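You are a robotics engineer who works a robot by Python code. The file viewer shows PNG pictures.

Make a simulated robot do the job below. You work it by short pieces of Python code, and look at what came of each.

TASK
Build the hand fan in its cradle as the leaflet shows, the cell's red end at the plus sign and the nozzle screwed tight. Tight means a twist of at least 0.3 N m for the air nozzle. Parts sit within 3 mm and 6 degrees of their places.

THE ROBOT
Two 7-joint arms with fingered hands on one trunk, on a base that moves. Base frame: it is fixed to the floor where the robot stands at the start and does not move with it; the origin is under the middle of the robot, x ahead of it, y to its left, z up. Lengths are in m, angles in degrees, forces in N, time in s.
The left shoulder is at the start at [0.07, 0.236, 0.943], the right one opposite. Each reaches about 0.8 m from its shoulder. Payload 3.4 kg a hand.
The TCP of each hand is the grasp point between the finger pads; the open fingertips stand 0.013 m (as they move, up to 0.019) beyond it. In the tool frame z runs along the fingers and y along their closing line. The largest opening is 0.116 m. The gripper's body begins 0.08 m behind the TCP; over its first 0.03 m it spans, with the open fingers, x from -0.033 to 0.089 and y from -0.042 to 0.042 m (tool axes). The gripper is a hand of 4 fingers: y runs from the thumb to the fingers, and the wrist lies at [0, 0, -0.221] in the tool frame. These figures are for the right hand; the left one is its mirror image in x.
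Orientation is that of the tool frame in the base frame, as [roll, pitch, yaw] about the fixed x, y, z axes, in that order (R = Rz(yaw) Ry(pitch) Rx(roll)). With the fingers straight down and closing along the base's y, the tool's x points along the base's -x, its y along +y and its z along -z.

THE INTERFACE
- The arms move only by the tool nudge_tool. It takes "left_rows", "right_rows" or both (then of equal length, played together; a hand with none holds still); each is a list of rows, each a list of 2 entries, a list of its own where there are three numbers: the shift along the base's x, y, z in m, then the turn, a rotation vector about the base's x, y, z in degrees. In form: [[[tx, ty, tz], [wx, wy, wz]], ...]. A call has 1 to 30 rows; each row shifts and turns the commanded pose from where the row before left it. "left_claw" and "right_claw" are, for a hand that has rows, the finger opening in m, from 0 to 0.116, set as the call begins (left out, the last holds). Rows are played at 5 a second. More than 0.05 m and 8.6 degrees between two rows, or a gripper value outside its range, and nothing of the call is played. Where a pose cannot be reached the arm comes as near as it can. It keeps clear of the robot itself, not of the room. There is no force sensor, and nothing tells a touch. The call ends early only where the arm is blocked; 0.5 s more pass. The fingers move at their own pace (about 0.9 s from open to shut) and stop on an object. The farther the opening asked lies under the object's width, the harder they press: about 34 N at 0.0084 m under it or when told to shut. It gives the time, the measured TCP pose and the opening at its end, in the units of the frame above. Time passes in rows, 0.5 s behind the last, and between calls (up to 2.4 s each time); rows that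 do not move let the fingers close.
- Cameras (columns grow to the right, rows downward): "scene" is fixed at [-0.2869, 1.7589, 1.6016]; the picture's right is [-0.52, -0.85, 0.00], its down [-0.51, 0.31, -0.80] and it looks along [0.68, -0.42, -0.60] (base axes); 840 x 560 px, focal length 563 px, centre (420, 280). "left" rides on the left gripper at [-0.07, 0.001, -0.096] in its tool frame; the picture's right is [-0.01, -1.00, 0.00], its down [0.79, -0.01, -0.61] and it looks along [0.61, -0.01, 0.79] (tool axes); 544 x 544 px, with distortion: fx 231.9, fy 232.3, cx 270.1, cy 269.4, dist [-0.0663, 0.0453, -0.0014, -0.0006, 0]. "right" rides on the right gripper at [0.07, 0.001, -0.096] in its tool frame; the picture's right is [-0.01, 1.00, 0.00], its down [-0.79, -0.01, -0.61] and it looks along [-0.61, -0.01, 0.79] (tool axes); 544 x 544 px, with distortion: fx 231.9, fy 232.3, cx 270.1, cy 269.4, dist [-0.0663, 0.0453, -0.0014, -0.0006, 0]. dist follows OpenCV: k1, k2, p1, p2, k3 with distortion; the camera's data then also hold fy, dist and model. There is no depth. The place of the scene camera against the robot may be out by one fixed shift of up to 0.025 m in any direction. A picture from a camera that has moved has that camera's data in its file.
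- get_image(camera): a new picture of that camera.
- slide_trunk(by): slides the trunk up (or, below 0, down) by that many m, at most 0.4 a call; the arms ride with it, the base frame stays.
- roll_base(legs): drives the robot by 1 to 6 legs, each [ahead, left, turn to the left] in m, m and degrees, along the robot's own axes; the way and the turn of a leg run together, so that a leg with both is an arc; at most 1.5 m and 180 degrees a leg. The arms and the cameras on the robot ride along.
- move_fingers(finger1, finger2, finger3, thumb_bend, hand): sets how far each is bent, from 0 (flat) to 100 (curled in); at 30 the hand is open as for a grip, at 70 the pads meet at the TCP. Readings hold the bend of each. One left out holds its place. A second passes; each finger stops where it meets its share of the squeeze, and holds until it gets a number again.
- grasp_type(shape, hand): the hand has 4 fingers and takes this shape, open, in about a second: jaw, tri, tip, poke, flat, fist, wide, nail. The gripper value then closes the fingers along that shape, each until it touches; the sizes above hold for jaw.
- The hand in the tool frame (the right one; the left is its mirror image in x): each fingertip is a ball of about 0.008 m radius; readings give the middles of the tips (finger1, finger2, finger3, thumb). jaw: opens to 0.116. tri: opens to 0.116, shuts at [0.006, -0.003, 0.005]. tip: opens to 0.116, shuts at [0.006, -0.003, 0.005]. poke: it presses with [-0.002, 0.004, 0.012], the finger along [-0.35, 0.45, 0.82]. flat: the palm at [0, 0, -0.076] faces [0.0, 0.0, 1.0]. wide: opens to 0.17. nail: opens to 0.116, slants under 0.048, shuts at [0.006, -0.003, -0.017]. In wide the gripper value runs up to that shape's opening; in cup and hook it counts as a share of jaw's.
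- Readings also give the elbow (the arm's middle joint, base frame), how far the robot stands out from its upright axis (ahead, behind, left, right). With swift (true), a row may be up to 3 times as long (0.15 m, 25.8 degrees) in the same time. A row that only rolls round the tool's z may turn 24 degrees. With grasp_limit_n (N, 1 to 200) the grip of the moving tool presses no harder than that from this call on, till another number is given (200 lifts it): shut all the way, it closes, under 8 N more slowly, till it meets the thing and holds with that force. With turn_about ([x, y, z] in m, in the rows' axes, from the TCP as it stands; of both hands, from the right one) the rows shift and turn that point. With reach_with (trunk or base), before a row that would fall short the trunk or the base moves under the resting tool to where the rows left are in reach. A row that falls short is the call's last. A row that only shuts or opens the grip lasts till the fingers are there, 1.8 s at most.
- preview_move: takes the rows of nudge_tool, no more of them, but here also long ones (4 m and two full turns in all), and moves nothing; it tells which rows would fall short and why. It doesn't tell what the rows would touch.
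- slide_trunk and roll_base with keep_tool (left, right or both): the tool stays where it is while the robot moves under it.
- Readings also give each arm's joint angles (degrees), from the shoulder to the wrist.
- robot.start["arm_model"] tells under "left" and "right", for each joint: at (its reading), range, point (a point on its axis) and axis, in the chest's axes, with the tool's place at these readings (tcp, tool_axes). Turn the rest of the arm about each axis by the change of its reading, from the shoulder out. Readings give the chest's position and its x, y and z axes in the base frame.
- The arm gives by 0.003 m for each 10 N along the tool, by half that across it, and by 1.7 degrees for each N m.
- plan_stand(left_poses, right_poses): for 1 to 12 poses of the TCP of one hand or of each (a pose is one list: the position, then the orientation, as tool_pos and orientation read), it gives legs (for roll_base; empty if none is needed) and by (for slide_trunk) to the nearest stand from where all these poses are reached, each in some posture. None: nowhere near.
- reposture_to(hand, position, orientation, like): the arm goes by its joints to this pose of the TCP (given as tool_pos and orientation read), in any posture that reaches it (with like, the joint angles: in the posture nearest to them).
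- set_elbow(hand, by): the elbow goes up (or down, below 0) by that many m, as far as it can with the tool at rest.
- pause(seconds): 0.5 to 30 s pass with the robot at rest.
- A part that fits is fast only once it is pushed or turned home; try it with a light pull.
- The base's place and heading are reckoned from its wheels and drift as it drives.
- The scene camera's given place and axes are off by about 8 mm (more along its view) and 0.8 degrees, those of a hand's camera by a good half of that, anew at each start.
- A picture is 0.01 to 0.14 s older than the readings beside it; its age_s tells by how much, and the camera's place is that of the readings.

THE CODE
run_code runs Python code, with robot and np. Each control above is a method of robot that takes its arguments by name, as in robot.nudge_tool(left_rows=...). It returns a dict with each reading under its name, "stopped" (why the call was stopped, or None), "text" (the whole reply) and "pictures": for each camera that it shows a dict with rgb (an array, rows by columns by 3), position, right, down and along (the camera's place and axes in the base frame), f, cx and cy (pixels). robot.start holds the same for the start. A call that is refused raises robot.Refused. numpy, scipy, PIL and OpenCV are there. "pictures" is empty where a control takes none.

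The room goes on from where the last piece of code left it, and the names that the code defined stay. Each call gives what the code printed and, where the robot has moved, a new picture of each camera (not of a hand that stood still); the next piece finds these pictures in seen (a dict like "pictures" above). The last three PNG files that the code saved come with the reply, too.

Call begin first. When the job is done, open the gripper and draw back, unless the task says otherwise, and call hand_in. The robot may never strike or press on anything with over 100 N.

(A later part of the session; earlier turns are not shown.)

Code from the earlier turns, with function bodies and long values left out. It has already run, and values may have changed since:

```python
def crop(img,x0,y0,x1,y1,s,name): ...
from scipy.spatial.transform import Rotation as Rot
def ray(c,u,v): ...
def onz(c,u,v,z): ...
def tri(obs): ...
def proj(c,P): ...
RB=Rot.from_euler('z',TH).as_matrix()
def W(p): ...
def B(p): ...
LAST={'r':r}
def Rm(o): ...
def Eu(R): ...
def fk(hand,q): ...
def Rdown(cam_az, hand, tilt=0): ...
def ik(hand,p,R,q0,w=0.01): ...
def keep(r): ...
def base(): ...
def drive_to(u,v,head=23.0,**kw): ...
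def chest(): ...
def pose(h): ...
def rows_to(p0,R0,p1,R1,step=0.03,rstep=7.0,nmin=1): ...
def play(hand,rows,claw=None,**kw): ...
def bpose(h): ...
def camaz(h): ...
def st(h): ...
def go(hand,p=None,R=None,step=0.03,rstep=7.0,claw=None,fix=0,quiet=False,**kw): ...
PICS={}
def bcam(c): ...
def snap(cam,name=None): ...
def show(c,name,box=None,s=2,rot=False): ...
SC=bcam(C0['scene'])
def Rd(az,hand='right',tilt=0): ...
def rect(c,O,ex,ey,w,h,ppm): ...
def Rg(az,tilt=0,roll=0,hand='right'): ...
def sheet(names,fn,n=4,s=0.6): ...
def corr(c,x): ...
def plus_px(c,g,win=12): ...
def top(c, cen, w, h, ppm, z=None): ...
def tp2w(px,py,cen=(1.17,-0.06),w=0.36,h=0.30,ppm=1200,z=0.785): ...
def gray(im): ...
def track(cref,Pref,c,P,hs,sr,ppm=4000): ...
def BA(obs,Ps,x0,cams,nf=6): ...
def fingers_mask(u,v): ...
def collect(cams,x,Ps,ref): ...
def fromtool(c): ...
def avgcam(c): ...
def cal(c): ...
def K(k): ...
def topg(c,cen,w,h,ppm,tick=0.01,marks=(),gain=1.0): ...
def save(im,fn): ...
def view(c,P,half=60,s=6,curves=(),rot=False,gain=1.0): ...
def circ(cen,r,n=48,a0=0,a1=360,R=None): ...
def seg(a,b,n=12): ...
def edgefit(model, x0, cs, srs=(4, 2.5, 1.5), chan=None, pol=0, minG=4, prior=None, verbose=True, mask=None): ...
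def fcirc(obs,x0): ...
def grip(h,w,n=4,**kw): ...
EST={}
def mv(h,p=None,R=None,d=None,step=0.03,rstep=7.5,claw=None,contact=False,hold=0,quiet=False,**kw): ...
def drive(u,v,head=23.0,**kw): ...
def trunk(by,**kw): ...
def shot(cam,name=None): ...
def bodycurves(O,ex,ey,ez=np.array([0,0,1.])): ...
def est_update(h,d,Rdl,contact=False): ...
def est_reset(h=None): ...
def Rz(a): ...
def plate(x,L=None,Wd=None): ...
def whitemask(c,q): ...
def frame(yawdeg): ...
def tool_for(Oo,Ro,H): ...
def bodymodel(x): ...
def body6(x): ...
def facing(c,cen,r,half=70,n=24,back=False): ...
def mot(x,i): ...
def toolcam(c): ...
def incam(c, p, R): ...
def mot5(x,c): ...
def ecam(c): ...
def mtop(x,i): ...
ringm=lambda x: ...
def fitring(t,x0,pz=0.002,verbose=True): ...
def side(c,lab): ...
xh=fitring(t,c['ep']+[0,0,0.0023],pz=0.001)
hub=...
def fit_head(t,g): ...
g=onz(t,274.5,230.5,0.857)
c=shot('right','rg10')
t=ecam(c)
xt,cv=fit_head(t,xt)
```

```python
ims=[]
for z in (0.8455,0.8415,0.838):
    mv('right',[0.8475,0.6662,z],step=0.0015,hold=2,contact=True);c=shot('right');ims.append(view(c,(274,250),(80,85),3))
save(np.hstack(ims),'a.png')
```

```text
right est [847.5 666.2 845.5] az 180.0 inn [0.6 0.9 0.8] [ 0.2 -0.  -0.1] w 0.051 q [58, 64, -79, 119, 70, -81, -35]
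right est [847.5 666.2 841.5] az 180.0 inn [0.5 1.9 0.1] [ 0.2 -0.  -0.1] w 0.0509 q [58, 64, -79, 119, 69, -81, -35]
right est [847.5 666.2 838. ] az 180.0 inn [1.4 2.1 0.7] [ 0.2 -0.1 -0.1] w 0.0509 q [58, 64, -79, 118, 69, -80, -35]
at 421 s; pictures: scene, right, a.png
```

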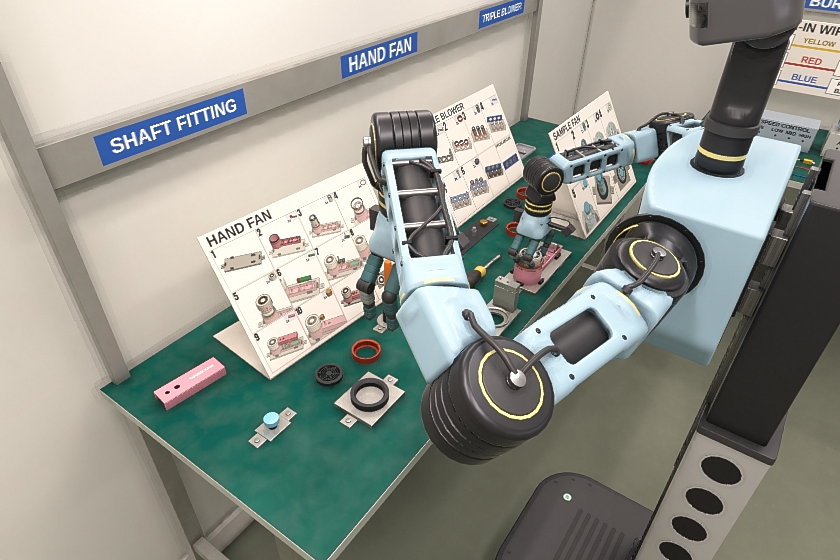

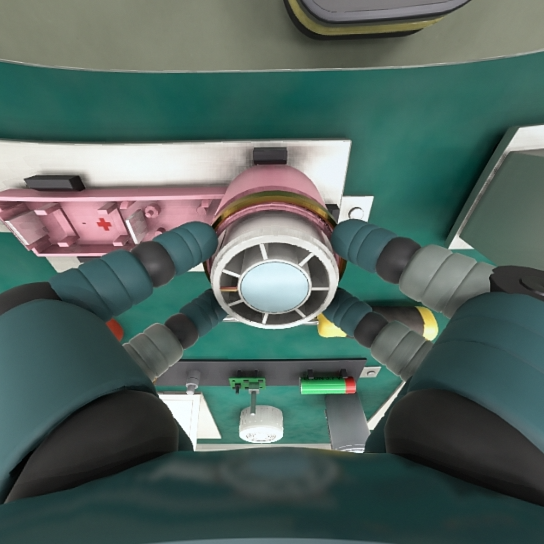

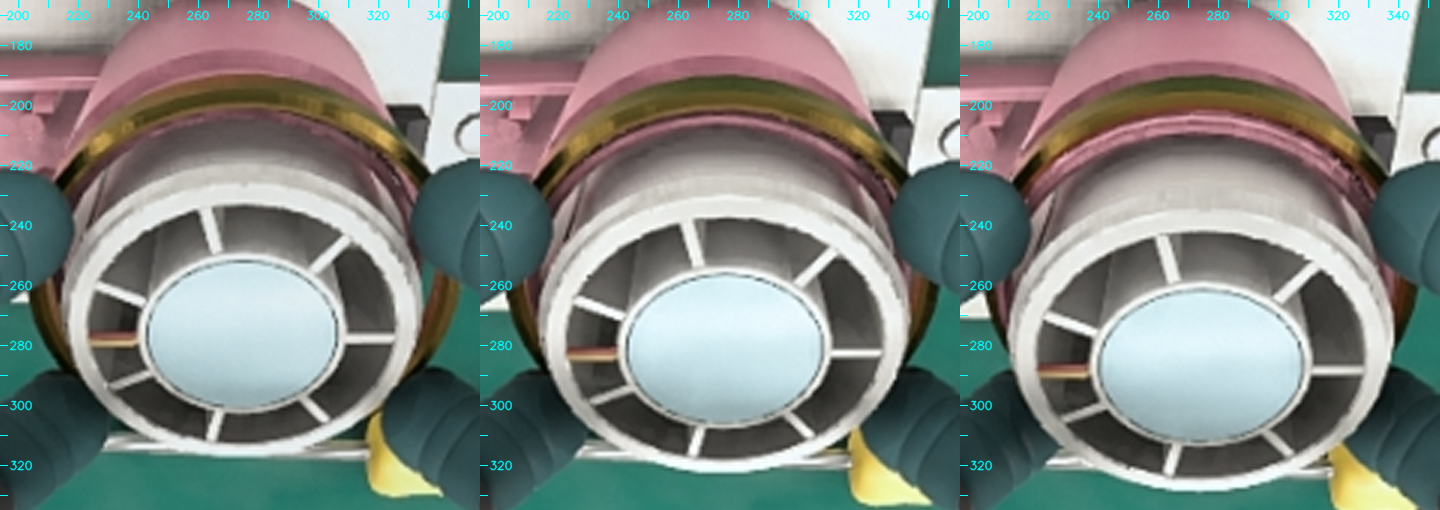

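```python
mv('right',[0.8475,0.6662,0.8362],step=0.0015,hold=1,contact=True)
grip('right',0.064,n=6,grasp_limit_n=200)
mv('right',d=[0,0,0.05],step=0.012)
r=keep(robot.grasp_type(shape='jaw',hand='right'))
mv('right',[0.80,0.667,0.87],Rd(180,tilt=35),hold=3);c1=shot('right','rg11')
mv('right',[0.83,0.64,0.92],Rd(230,tilt=10))
mv('right',[0.847,0.61,0.875],Rd(270,tilt=30),hold=3);c2=shot('right','rg12')
save(np.hstack([view(c,[0.847,0.667,0.83],(70,70),5) for c in (c1,c2)]),'a.png')
```

```text
right est [847.5 666.2 836.2] az 180.0 inn [-0.9  1.   2.1] [ 0.2 -0.1 -0.2] w 0.0509 q [58, 64, -79, 118, 68, -80, -36]
right est [847.7 666.4 886.4] az 180.0 inn [0.9 0.6 0.8] [ 0.3 -0.1 -0.1] w 0.0642 q [63, 66, -77, 122, 74, -86, -35]
  !! off by [19.5  1.   4.1] [-0.03 12.4   0.3 ]
right est [800. 667. 870.] az 180.0 inn [19.5  1.   4.1] [-0.  12.4  0.3] w 0.1155 q [53, 80, -82, 144, 41, -70, -19]
  !! off by [16.9  1.   5.8] [-8.94  8.01  0.13]
right est [830. 640. 920.] az 230.0 inn [16.9  1.   5.8] [-8.9  8.   0.1] w 0.1155 q [67, 69, -74, 122, 81, -92, -89]
  !! off by [19.  -1.6  6.4] [-11.9    0.07   0.24]
right est [847. 610. 875.] az 270.0 inn [19.  -1.6  6.4] [-11.9   0.1   0.2] w 0.1155 q [58, 78, -73, 110, 95, -70, -153]
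at 432 s; pictures: scene, right, a.png
```

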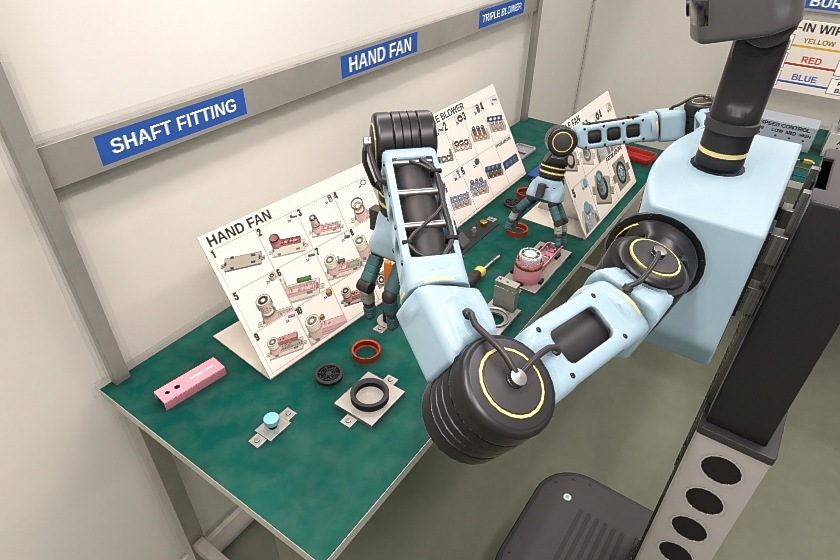

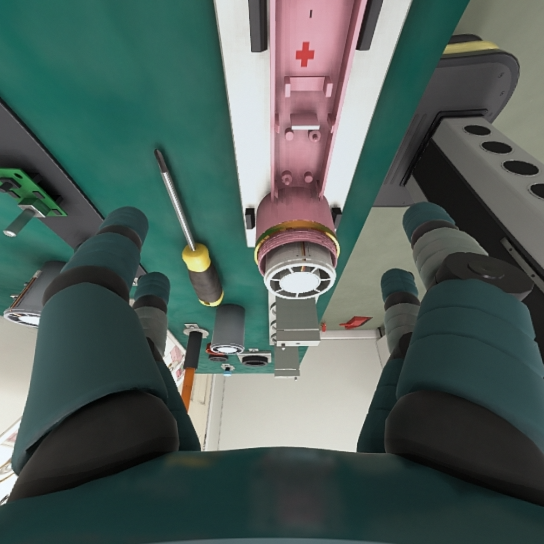

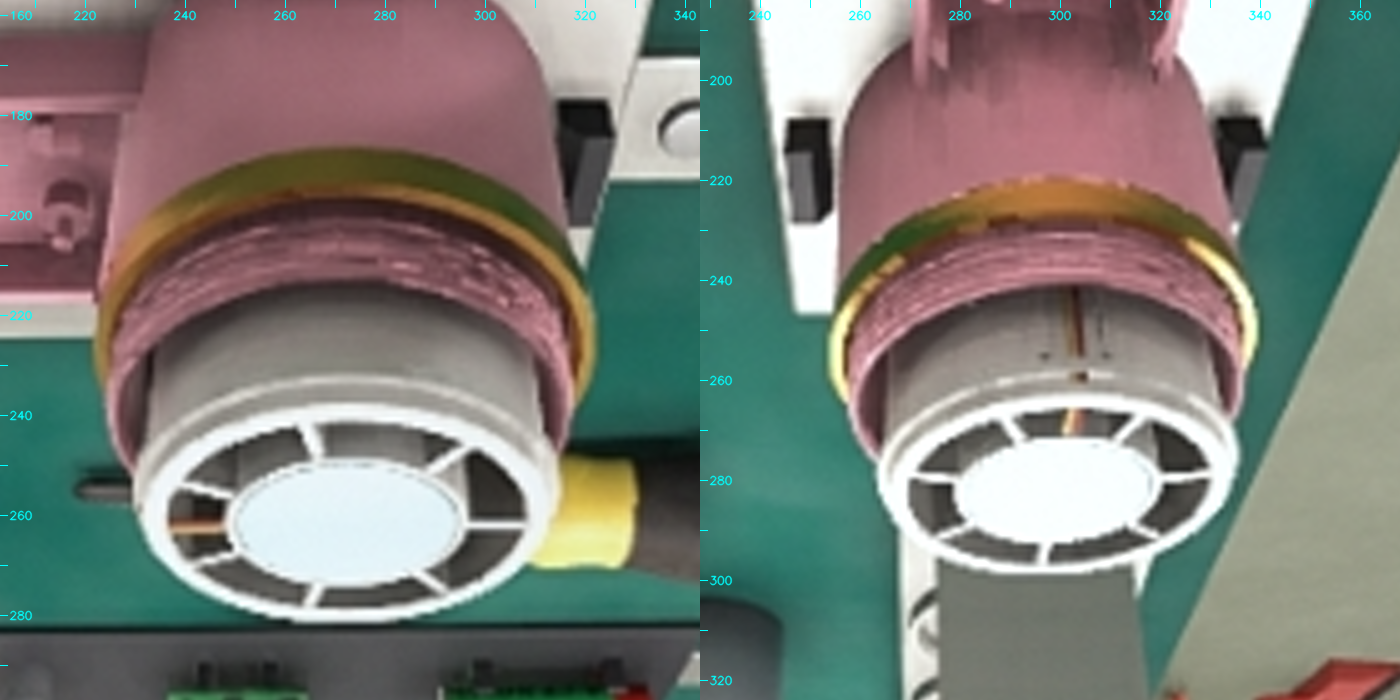

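```python
class Short(Exception): pass
_mv=mv
def mv(h,p=None,R=None,d=None,contact=False,**kw):
    r=_mv(h,p,R,d,contact=contact,**kw);e=EST[h]
    if r.get('stopped'): raise Short('stopped '+str(r['stopped']))
    if not contact and (np.linalg.norm(e['inn'])>0.0052 or np.linalg.norm(e['winn'])>1.5):
        est_reset(h);print([l for l in r['text'].split('\n') if 'short' in l or 'row' in l]);raise Short('off target')
    return r
est_reset()
mv('right',[0.88,0.68,0.98],Rd(225))
mv('right',[0.90,0.70,1.0],Rd(180))
drive(0.68,0.96)
mv('right',[1.10,0.69,0.96],Rd(180),hold=3);n1=shot('right','n1')
mv('right',[1.14,0.70,0.93],Rd(135),hold=3);n2=shot('right','n2')
print(B(LAST['r']['right_elbow']))
save(np.hstack([n1['rgb'],n2['rgb']]),'a.png')
save(np.hstack([view(c,[1.2,0.652,0.80],(70,70),5) for c in (n1,n2)]),'b.png')
```

```text
right est [880.2 679.9 979.4] az 225.0 inn [ 0.4 -0.2 -1. ] [-0.1  0.2 -0. ] w 0.1155 q [76, 60, -73, 117, 86, -97, -80]
right est [ 899.9  700.8 1000. ] az 180.0 inn [-0.2  1.8  0. ] [-0.2  0.3 -0.1] w 0.1155 q [77, 53, -71, 111, 86, -101, -34]
base [0.6725 0.9633 0.    ] 22.4
right est [1100.1  690.5  961.2] az 180.0 inn [0.1 0.9 2.3] [ 0.3 -0.  -0.2] w 0.1155 q [71, 66, -71, 115, 84, -94, -42]
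right est [1139.8  700.   930. ] az 135.1 inn [-0.5 -0.1  0.1] [ 0.  -0.   0.1] w 0.1155 q [70, 58, -73, 104, 80, -92, -1]
[0.9003 0.5048 1.1466]
at 442 s; pictures: scene, right, left, a.png, b.png
```

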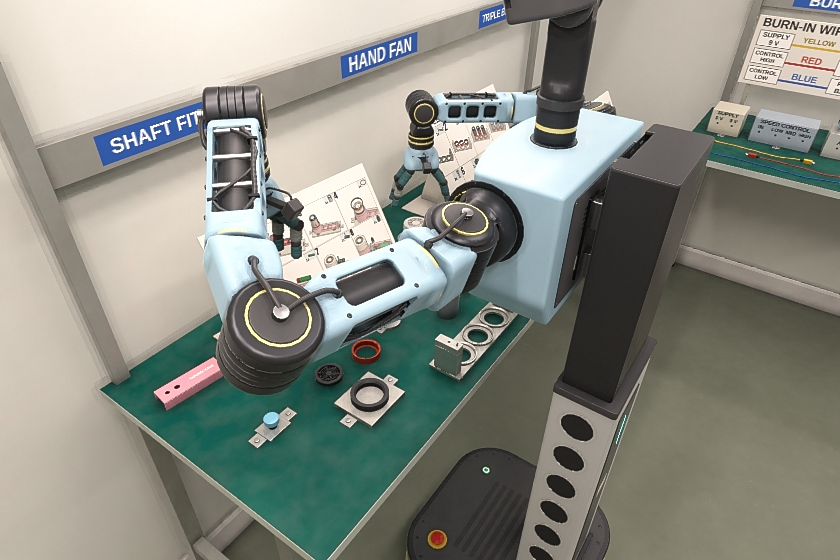

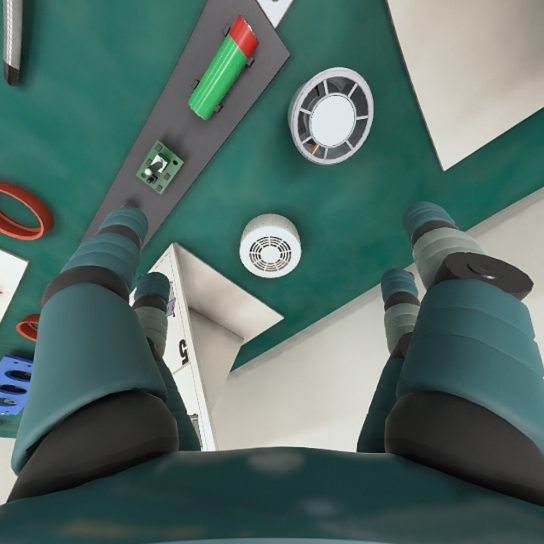

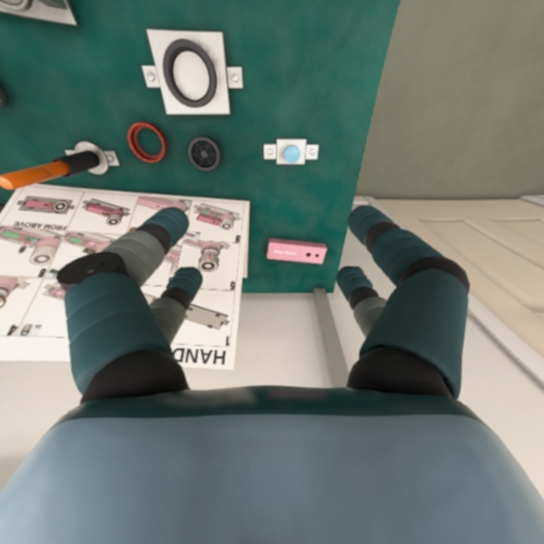

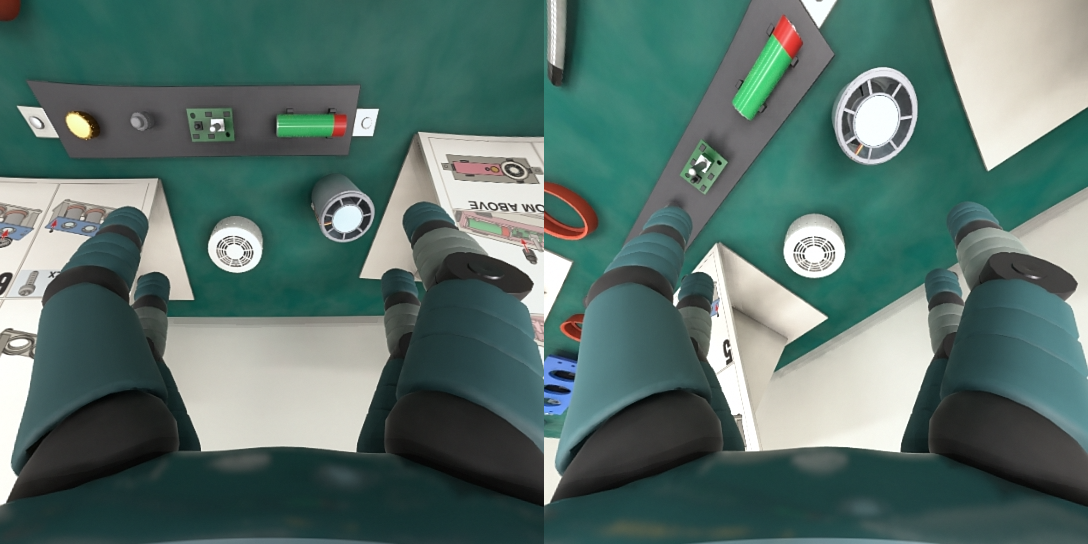

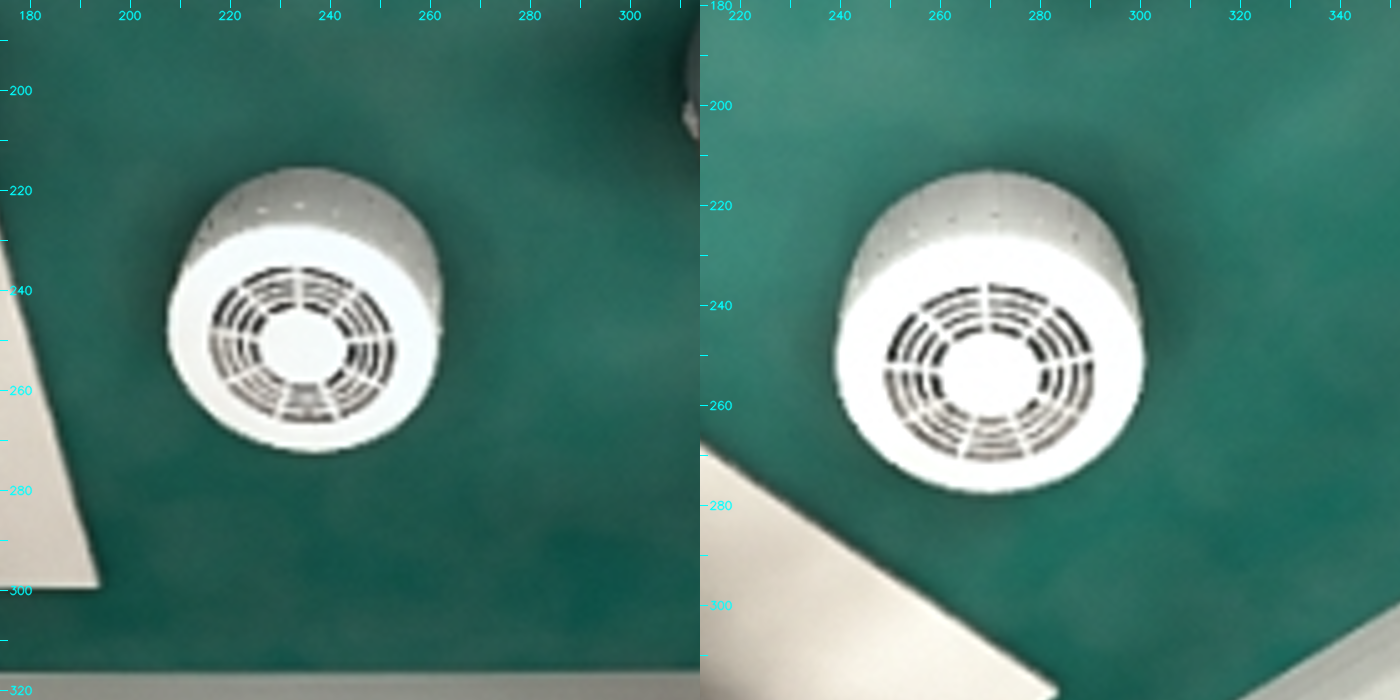

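```python
p,e=tri([(n1,234.6,251),(n2,269.8,254)]);print(p,e)
ns=[n1,n2]
def noz(x,c):
    t=np.array(x[:3]);b=np.array([x[0],x[1],0.780])
    return [facing(c,t,x[3],80,30,True),facing(c,b,x[4],60),facing(c,t,x[3],60,20)]
xn=edgefit(lambda x,i:noz(x,ns[i]),[*p,0.033,0.034],ns,srs=(3,2,1.5),chan=[1,0,0],minG=8)
save(np.hstack([view(c,xn[:3],(60,60),5,noz(xn,c)) for c in ns]),'a.png')
print('TB corners',onz(n1,161,179,0.781),onz(n1,194,299.5,0.781),onz(n2,175,243,0.781),'HF',onz(n1,419,132,0.781))
print('SF top',tri([(SC,550,132),(K('tb'),361,118)]),'SF bot',onz(K('b5'),245,344,0.781),onz(K('b5'),361,342,0.781))
print('TB top',tri([(SC,414,124),(cal(PICS['l2']),-1,-1)])[0]*0)
o,d=ray(SC,414,124);print(o+d*(1.043-o[2])/d[2]);o,d=ray(SC,550,132);print(o+d*(1.043-o[2])/d[2]);o,d=ray(SC,361,164);print(o+d*(1.043-o[2])/d[2])
```

```text
[1.1902 0.6428 0.8115] [0.0007946976949619261, 0.0007946976949619073]
fit [1.1931 0.6418 0.8082 0.0335 0.0341] n 112 mad 0.18
TB corners [1.1108 0.5635 0.781 ] [1.3039 0.5577 0.781 ] [1.1101 0.5608 0.781 ] HF [1.0713 0.8416 0.781 ]
SF top (array([0.9508, 0.4144, 1.0476]), [0.0016798339475125694, 0.0016798339475125302]) SF bot [0.7954 0.4025 0.781 ] [0.9881 0.4046 0.781 ]
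TB top [0. 0. 0.]
[1.2747 0.5617 1.043 ]
[0.957  0.4033 1.043 ]
[1.2296 0.832  1.043 ]
at 442 s; pictures: a.png
```

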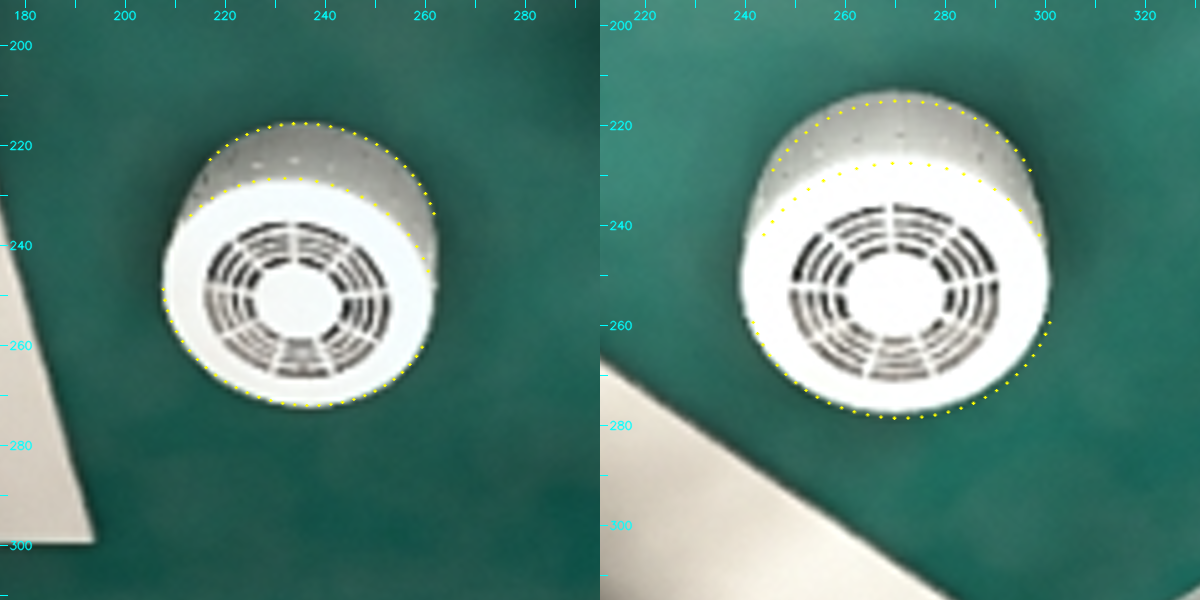

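```python
def leafpts(b0,b1,n=14):
    b0=np.array(b0);b1=np.array(b1);up=np.array([0.152,0,0.264])
    return np.array([b0+(b1-b0)*s+up*t for s in np.linspace(0,1,22) for t in np.linspace(0,1,n)])
OBS={'SF':leafpts([0.797,0.41,0.781],[0.797,-0.02,0.781]),'TB':leafpts([1.11,0.563,0.781],[1.11,0.135,0.781]),'HF':leafpts([1.072,0.842,0.781],[1.10,1.268,0.781]),'tool':np.array([[1.023,0.993,z] for z in np.linspace(0.8,0.945,10)]),'rail':np.array([[1.33,v,z] for v in np.arange(-0.3,1.5,0.02) for z in (1.19,1.26)])}
def clear(h='right',q=None):
    r=LAST['r'];q=r[h+'_joint angles'] if q is None else q
    cp,cR=chest();p,R,pts=fk(h,q);T=lambda a:B(cp+cR@a)
    sh,el,wr,tcp=T(pts[1]),T(pts[3]),T(pts[5]),T(p);Rb=RB.T@cR@R
    cam=tcp+Rb@[0.075*(1 if h=='right' else -1),0,-0.105]
    caps=[('upper',sh,el,0.065),('fore',el,wr,0.055),('hand',wr,tcp-Rb[:,2]*0.08,0.05),('cam',cam,cam+1e-4,0.028)]
    out=[]
    for n,a,b,rad in caps:
        best=(9,'')
        for k,P in OBS.items():
            t=np.clip((P-a)@(b-a)/((b-a)@(b-a)),0,1);d=np.linalg.norm(P-(a+t[:,None]*(b-a)),axis=1).min()-rad
            if d<best[0]: best=(d,k)
        out.append('%s %.0f(%s)'%(n,best[0]*1000,best[1]))
    print('  clear:',', '.join(out),'elbow',el.round(3))
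clear()
r=keep(robot.set_elbow(hand='right',by=0.06));est_reset('right');clear();st('right')
mv('right',[1.192,0.642,0.91],Rd(90),claw=0.085,hold=3);clear();n3=shot('right','n3')
mv('right',[1.192,0.642,0.85],step=0.02,hold=3);clear();n4=shot('right','n4')
ns=[n1,n2,n3,n4]
xn=edgefit(lambda x,i:noz(x,ns[i]),[1.192,0.642,0.81,0.0335,0.034],ns,srs=(3,2,1.5),chan=[1,0,0],minG=8)
ns=[ecam(n4)]
xn2=edgefit(lambda x,i:noz(np.r_[x,xn[2:]],ns[i]),xn[:2],ns,srs=(4,3,2,1.5),chan=[1,0,0],minG=8)
save(np.hstack([view(c,xn[:3],(70,70),5,noz(xn,c)) for c in (n3,n4)]),'a.png')
```

```text
clear: upper 81(SF), fore 91(SF), hand 106(HF), cam 119(HF) elbow [0.903 0.505 1.146]
  clear: upper 121(SF), fore 131(SF), hand 103(HF), cam 118(HF) elbow [0.909 0.505 1.2  ]
right B [1.141  0.7007 0.9301] az 135.1 z [ 0.  0. -1.] w 0.1155 q [93.0, 58.3, -101.5, 104.4, 89.4, -80.9, 0.4] t 442.9
right est [1192.8  642.   910.1] az 89.9 inn [1.4 0.  0.2] [ 0.   0.2 -0.1] w 0.0849 q [89, 55, -101, 86, 90, -79, 31]
  clear: upper 116(SF), fore 81(TB), hand 35(TB), cam 99(HF) elbow [0.921 0.514 1.191]
right est [1191.5  641.1  849.9] az 89.9 inn [-1.4 -2.5 -0.3] [0.  0.1 0.1] w 0.0849 q [83, 53, -102, 83, 88, -72, 30]
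  clear: upper 99(SF), fore 52(TB), hand 26(TB), cam 101(HF) elbow [0.925 0.52  1.164]
fit [1.1919 0.643  0.8084 0.0334 0.0336] n 279 mad 0.56
fit [1.1917 0.6437] n 67 mad 0.38
at 447 s; pictures: scene, right, a.png
```

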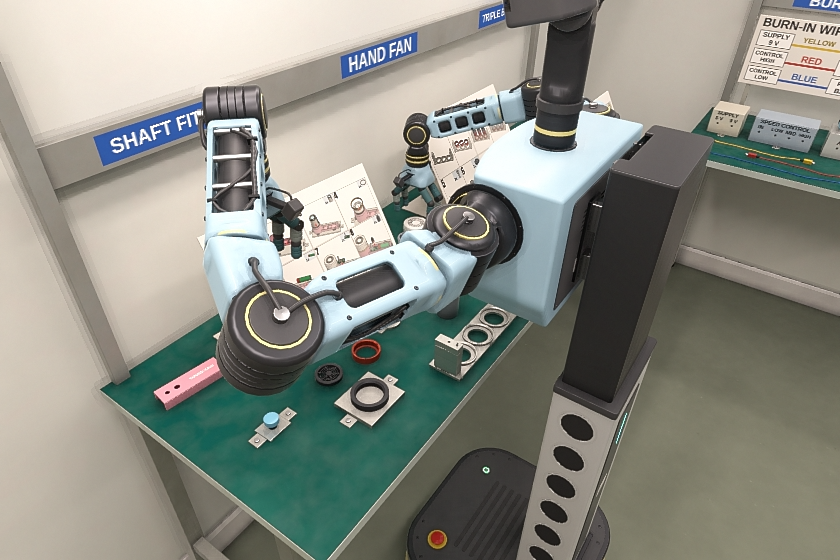

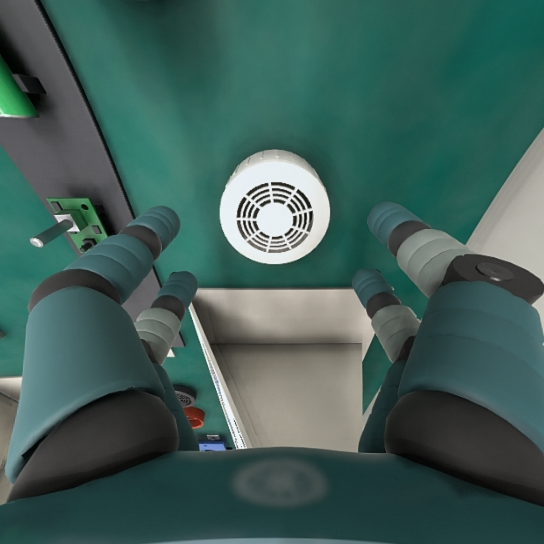

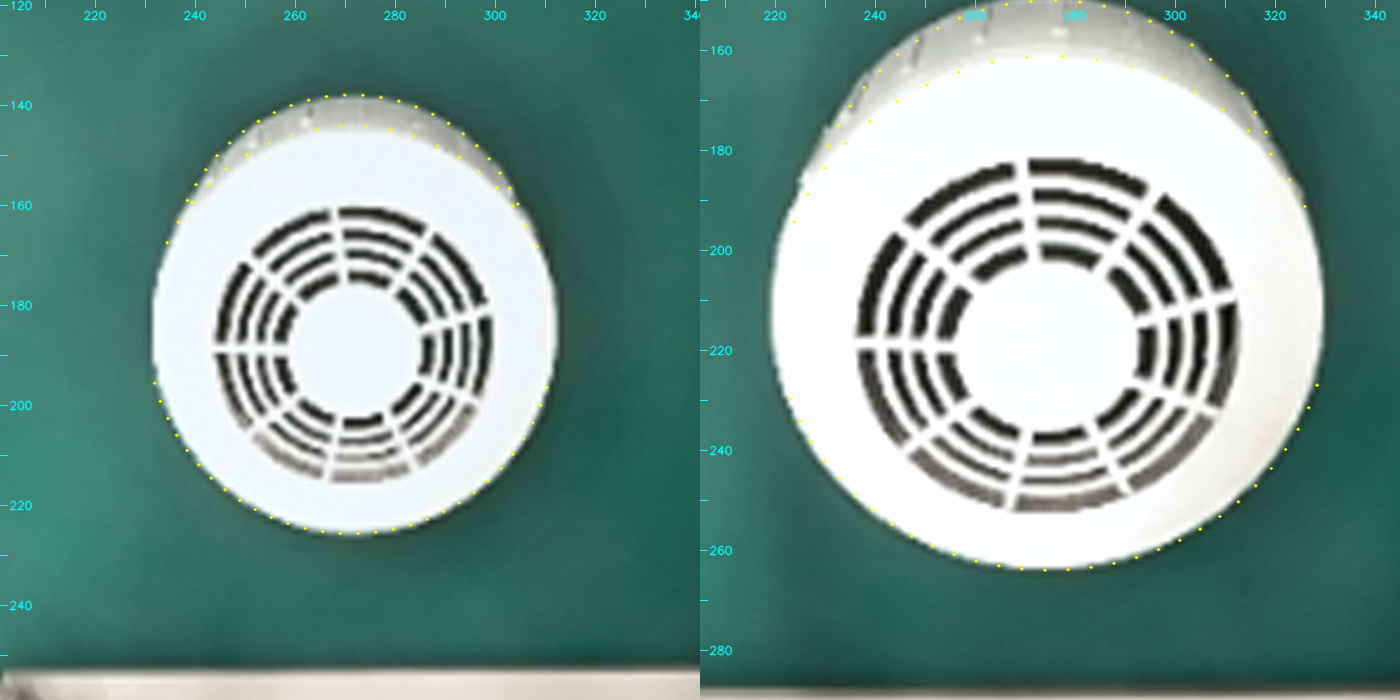

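```python
mv('right',[xn2[0],xn2[1],0.82],step=0.012);clear()
mv('right',[xn2[0],xn2[1],0.8015],step=0.006,hold=2);clear()
c=shot('right','n5');t=ecam(c)
xn3=edgefit(lambda x,i:noz(np.r_[x,xn[3:]],t),[*xn2,xn[2]],[t],srs=(4,3,2,1.5),chan=[1,0,0],minG=8,prior=lambda x:np.array([(x[2]-xn[2])/0.001]));print(xn3-c['ep'])
a=view(t,(274,260),(100,100),3,noz(np.r_[xn3,xn[3:]],t))
r=grip('right',0.0,n=7,grasp_limit_n=12);print(r['right_gripper_width'],r['right_fingertips'])
mv('right',d=[0,0,0.02],step=0.006)
mv('right',d=[0,0.005,0.08],step=0.02,hold=2)
c=shot('right','n6');b=view(c,(274,260),(100,100),3);save(np.hstack([a,b]),'a.png')
```

```text
right est [1191.2  643.6  819.8] az 89.9 inn [-1.7 -0.4 -0.6] [0.  0.1 0.1] w 0.0849 q [80, 51, -102, 80, 87, -69, 30]
  clear: upper 94(SF), fore 46(TB), hand 30(TB), cam 100(HF) elbow [0.93  0.527 1.151]
right est [1191.5  643.8  801.3] az 89.9 inn [-0.7  0.4 -0.9] [0.  0.1 0.1] w 0.0849 q [78, 50, -102, 78, 86, -67, 29]
  clear: upper 92(SF), fore 40(TB), hand 30(TB), cam 102(HF) elbow [0.934 0.532 1.143]
fit [1.1913 0.6435 0.8088] n 68 mad 0.19
[-0.0002 -0.0004  0.0075]
0.0499 [[0.0186, 0.0331, 0.0042], [-0.019, 0.0368, 0.0053], [-0.0195, -0.0337, 0.004], [0.0186, -0.0302, 0.0041]]
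right est [1191.5  643.8  821.4] az 89.9 inn [-0.1 -0.2  0.3] [-0.  -0.   0.1] w 0.0499 q [80, 51, -103, 80, 87, -69, 30]
right est [1191.2  648.8  901.1] az 89.9 inn [-1.1  0.1 -0.9] [-0.  -0.   0.1] w 0.0501 q [88, 55, -99, 87, 89, -79, 32]
at 454 s; pictures: scene, right, a.png
```

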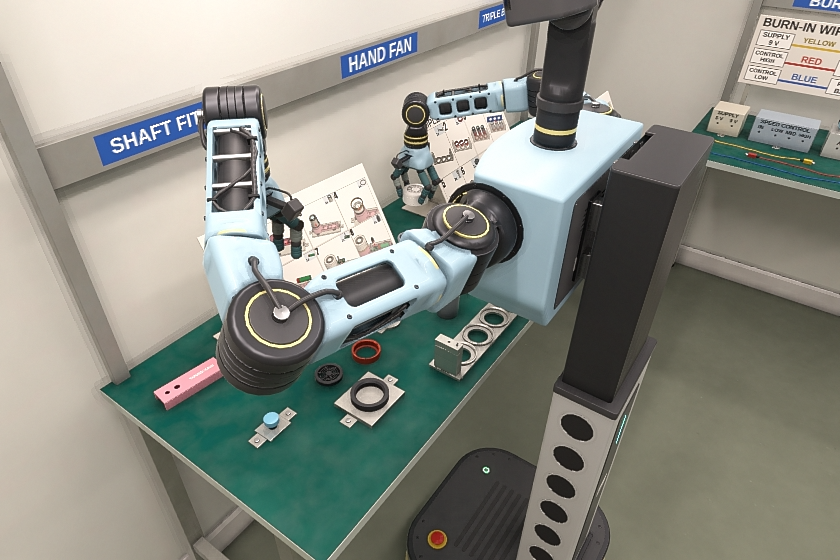

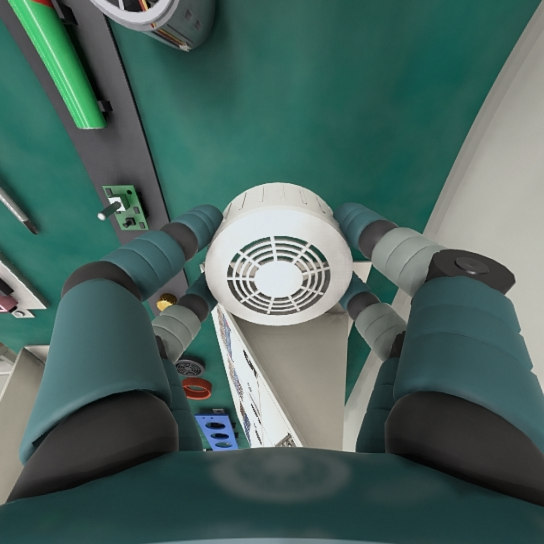

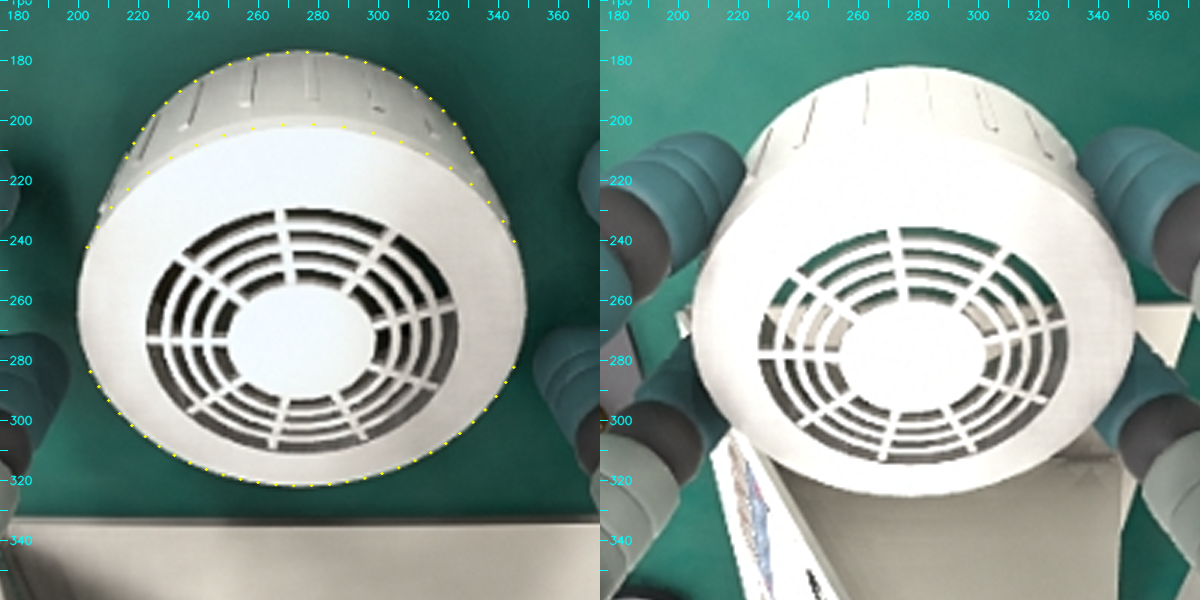

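```python
mv('right',[1.08,0.69,0.97],Rd(150),step=0.025);clear()
drive(0.45,0.90)
mv('right',[0.86,0.63,0.96],Rd(180),hold=3);clear();c=shot('right','n7')
t=incam(c,np.zeros(3),Rd(180))
def noz5(x,c,gr):
    R=Rot.from_rotvec([x[3],x[4],0]).as_matrix();T=lambda cu:x[:3]+(cu-x[:3])@R.T
    tt=np.array(x[:3]);b=tt-[0,0,0.0287]
    return [T(facing(c,tt,0.0334,50,30,True)),T(facing(c,b,0.0336,45)),T(circ(tt+[0,0,gr[0]],gr[1],60)),T(circ(tt+[0,0,gr[0]],gr[2],36))]
t5=ecam(PICS['n5']);cc=[t5,n4,n3]
gr=edgefit(lambda x,i:[circ(x[:3],x[3],60),circ(x[:3],x[4],36)],[*xn3[:2],0.809,0.0228,0.0107],[t5],srs=(2,1.5),chan=[1,0,0],pol=[1,-1],minG=8,prior=lambda x:np.r_[(x[:2]-xn3[:2])/0.0001])
GR=[gr[2]-xn3[2],gr[3],gr[4]];print(GR)
t6=incam(PICS['n6'],np.zeros(3),Rd(180))
for tt in (t6,t):
    xh=edgefit(lambda x,i:noz5(x,tt,GR),[0.002,0.0015,0.008,0,0],[tt],srs=(3,2,1.5),chan=[1,0,0],pol=[-1,-1,1,-1],minG=8);print(np.degrees(xh[3:]))
save(np.hstack([view(t,(274,260),(100,100),3,noz5(xh,t,GR)),view(t5,(274,260),(100,100),3,noz5(np.r_[xn3,0,0],t5,GR))]),'a.png')
```

```text
right est [1079.7  690.1  970.7] az 150.0 inn [-0.7  0.2  1.6] [ 0.1 -0.5  0. ] w 0.05 q [98, 70, -98, 121, 92, -88, -10]
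  clear: upper 129(SF), fore 137(SF), hand 151(HF), cam 203(HF) elbow [0.858 0.476 1.203]
base [0.4542 0.8951 0.    ] 22.6
right est [859.8 629.8 959.9] az 179.9 inn [-0.5 -0.4 -0.2] [ 0.1  0.3 -0.1] w 0.0498 q [96, 70, -98, 121, 91, -87, -40]
  clear: upper 276(SF), fore 204(SF), hand 180(SF), cam 238(SF) elbow [0.643 0.412 1.198]
fit [1.1913 0.6435 0.8105 0.0203 0.0107] n 23 mad 0.07
[np.float64(0.0016654228930302883), np.float64(0.020338012905730174), np.float64(0.0107)]
fit [ 0.0016  0.0014  0.0088  0.0006 -0.0133] n 59 mad 0.09
[ 0.0359 -0.763 ]
fit [ 0.0022  0.0016  0.0085  0.0012 -0.0137] n 73 mad 0.13
[ 0.0692 -0.7868]
at 461 s; pictures: scene, right, left, a.png
```

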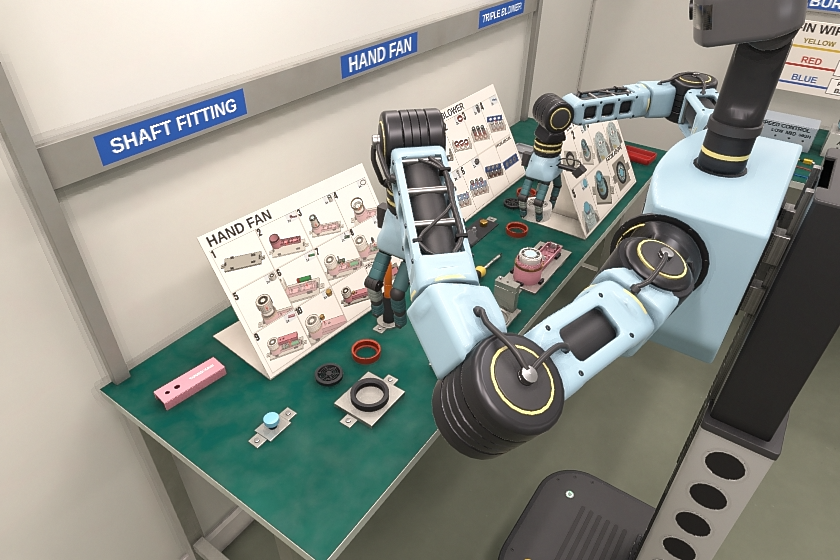

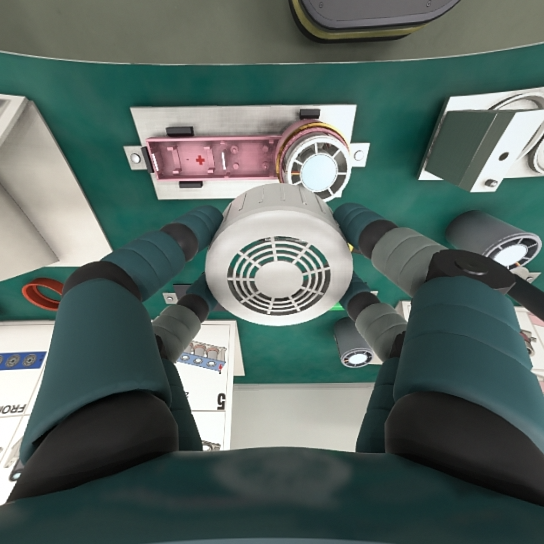

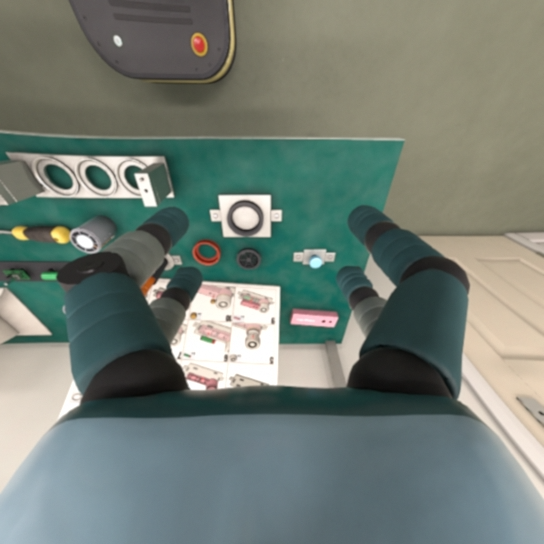

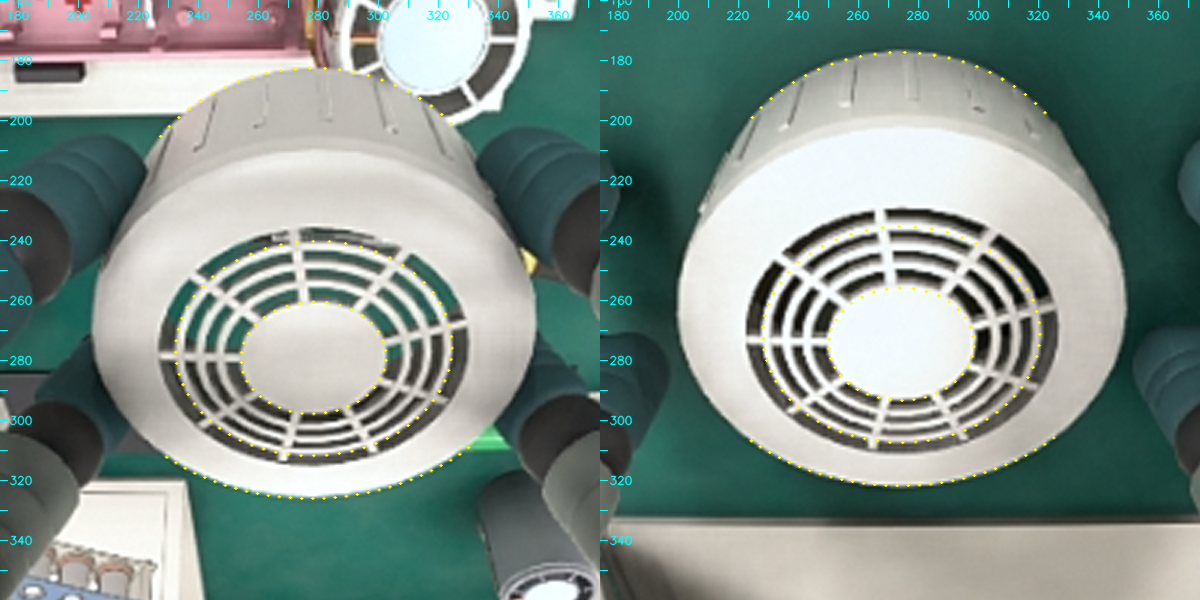

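```python
def fitnoz(tt,x0,pr=None,verbose=True):
    return edgefit(lambda x,i:noz5(x,tt,GR),x0,[tt],srs=(2.5,1.5,1.5),chan=[1,0,0],pol=[1,1,-1,1],minG=8,prior=pr,verbose=verbose)
def full(x,i):
    GRl=[x[5],x[6],x[7]];return noz5(np.r_[x[:3],0,0],t5,GRl)
g=edgefit(full,[*xn3,0,0,0.0015,0.0228,0.0107],[t5],srs=(2,1.5),chan=[1,0,0],pol=[1,1,-1,1],minG=8,prior=lambda x:np.r_[x[3:5]*1e3]);GR=list(g[5:]);print(g[:3]-PICS['n5']['ep'])
xh=fitnoz(t,[0.002,0.0015,0.0085,0,0]);print(np.degrees(xh[3:]))
cs=[cal(PICS['n7'])]
mv('right',[0.90,0.66,0.94],Rd(180),hold=3);cs.append(shot('right','n8'))
mv('right',[0.85,0.72,0.94],Rd(270),hold=3);cs.append(shot('right','n9'))
mv('right',[0.85,0.62,0.94],Rd(100),hold=3);cs.append(shot('right','n10'))
def headm(x,c):
    p=np.array(x[:3]);return [circ(p,hub[3]),circ(p,0.0222),facing(c,p-[0,0,0.0154],0.028,35,16)]
xt=edgefit(lambda x,i:headm(x,cs[i]),[0.8475,0.667,0.857],cs,srs=(4,2.5,1.5),chan=[1,0,0],pol=[0,-1,-1],minG=6)
for c in cs: edgefit(lambda x,i:headm(np.r_[x,xt[2]],ecam(c)),xt[:2],[ecam(c)],srs=(3,2.5,1.5),chan=[1,0,0],pol=[0,-1,-1],minG=6)
save(np.hstack([view(c,xt,(55,55),3,headm(xt,c)) for c in cs]),'a.png')
save(view(t,(274,260),(100,100),4,noz5(xh,t,GR)),'b.png')
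```

```text
fit [ 1.1913  0.6437  0.809  -0.      0.      0.0016  0.0229  0.0109] n 150 mad 0.14
[-0.0002 -0.0002  0.0077]
fit [ 0.0027  0.0016  0.0083 -0.0016  0.0012] n 131 mad 0.13
[-0.09   0.068]
right est [899.7 659.8 940.6] az 180.0 inn [-0.7 -0.7  1.6] [-0.  -0.3 -0.1] w 0.0498 q [94, 59, -100, 111, 89, -83, -38]
right est [850.1 720.8 940.1] az 270.0 inn [0.1 1.6 0.3] [-0.1  0.1 -0. ] w 0.0492 q [93, 54, -99, 122, 88, -84, -113]
right est [850.2 620.  940.3] az 100.2 inn [ 0.2 -0.   0.4] [-0.5  0.1  0.3] w 0.0492 q [92, 72, -98, 122, 87, -85, 40]
fit [0.8466 0.6657 0.8595] n 318 mad 0.55
fit [0.8468 0.6653] n 83 mad 0.61
fit [0.846  0.6666] n 72 mad 0.47
fit [0.846  0.6656] n 82 mad 0.60
fit [0.8463 0.6658] n 83 mad 0.37
at 472 s; pictures: scene, right, a.png, b.png
```

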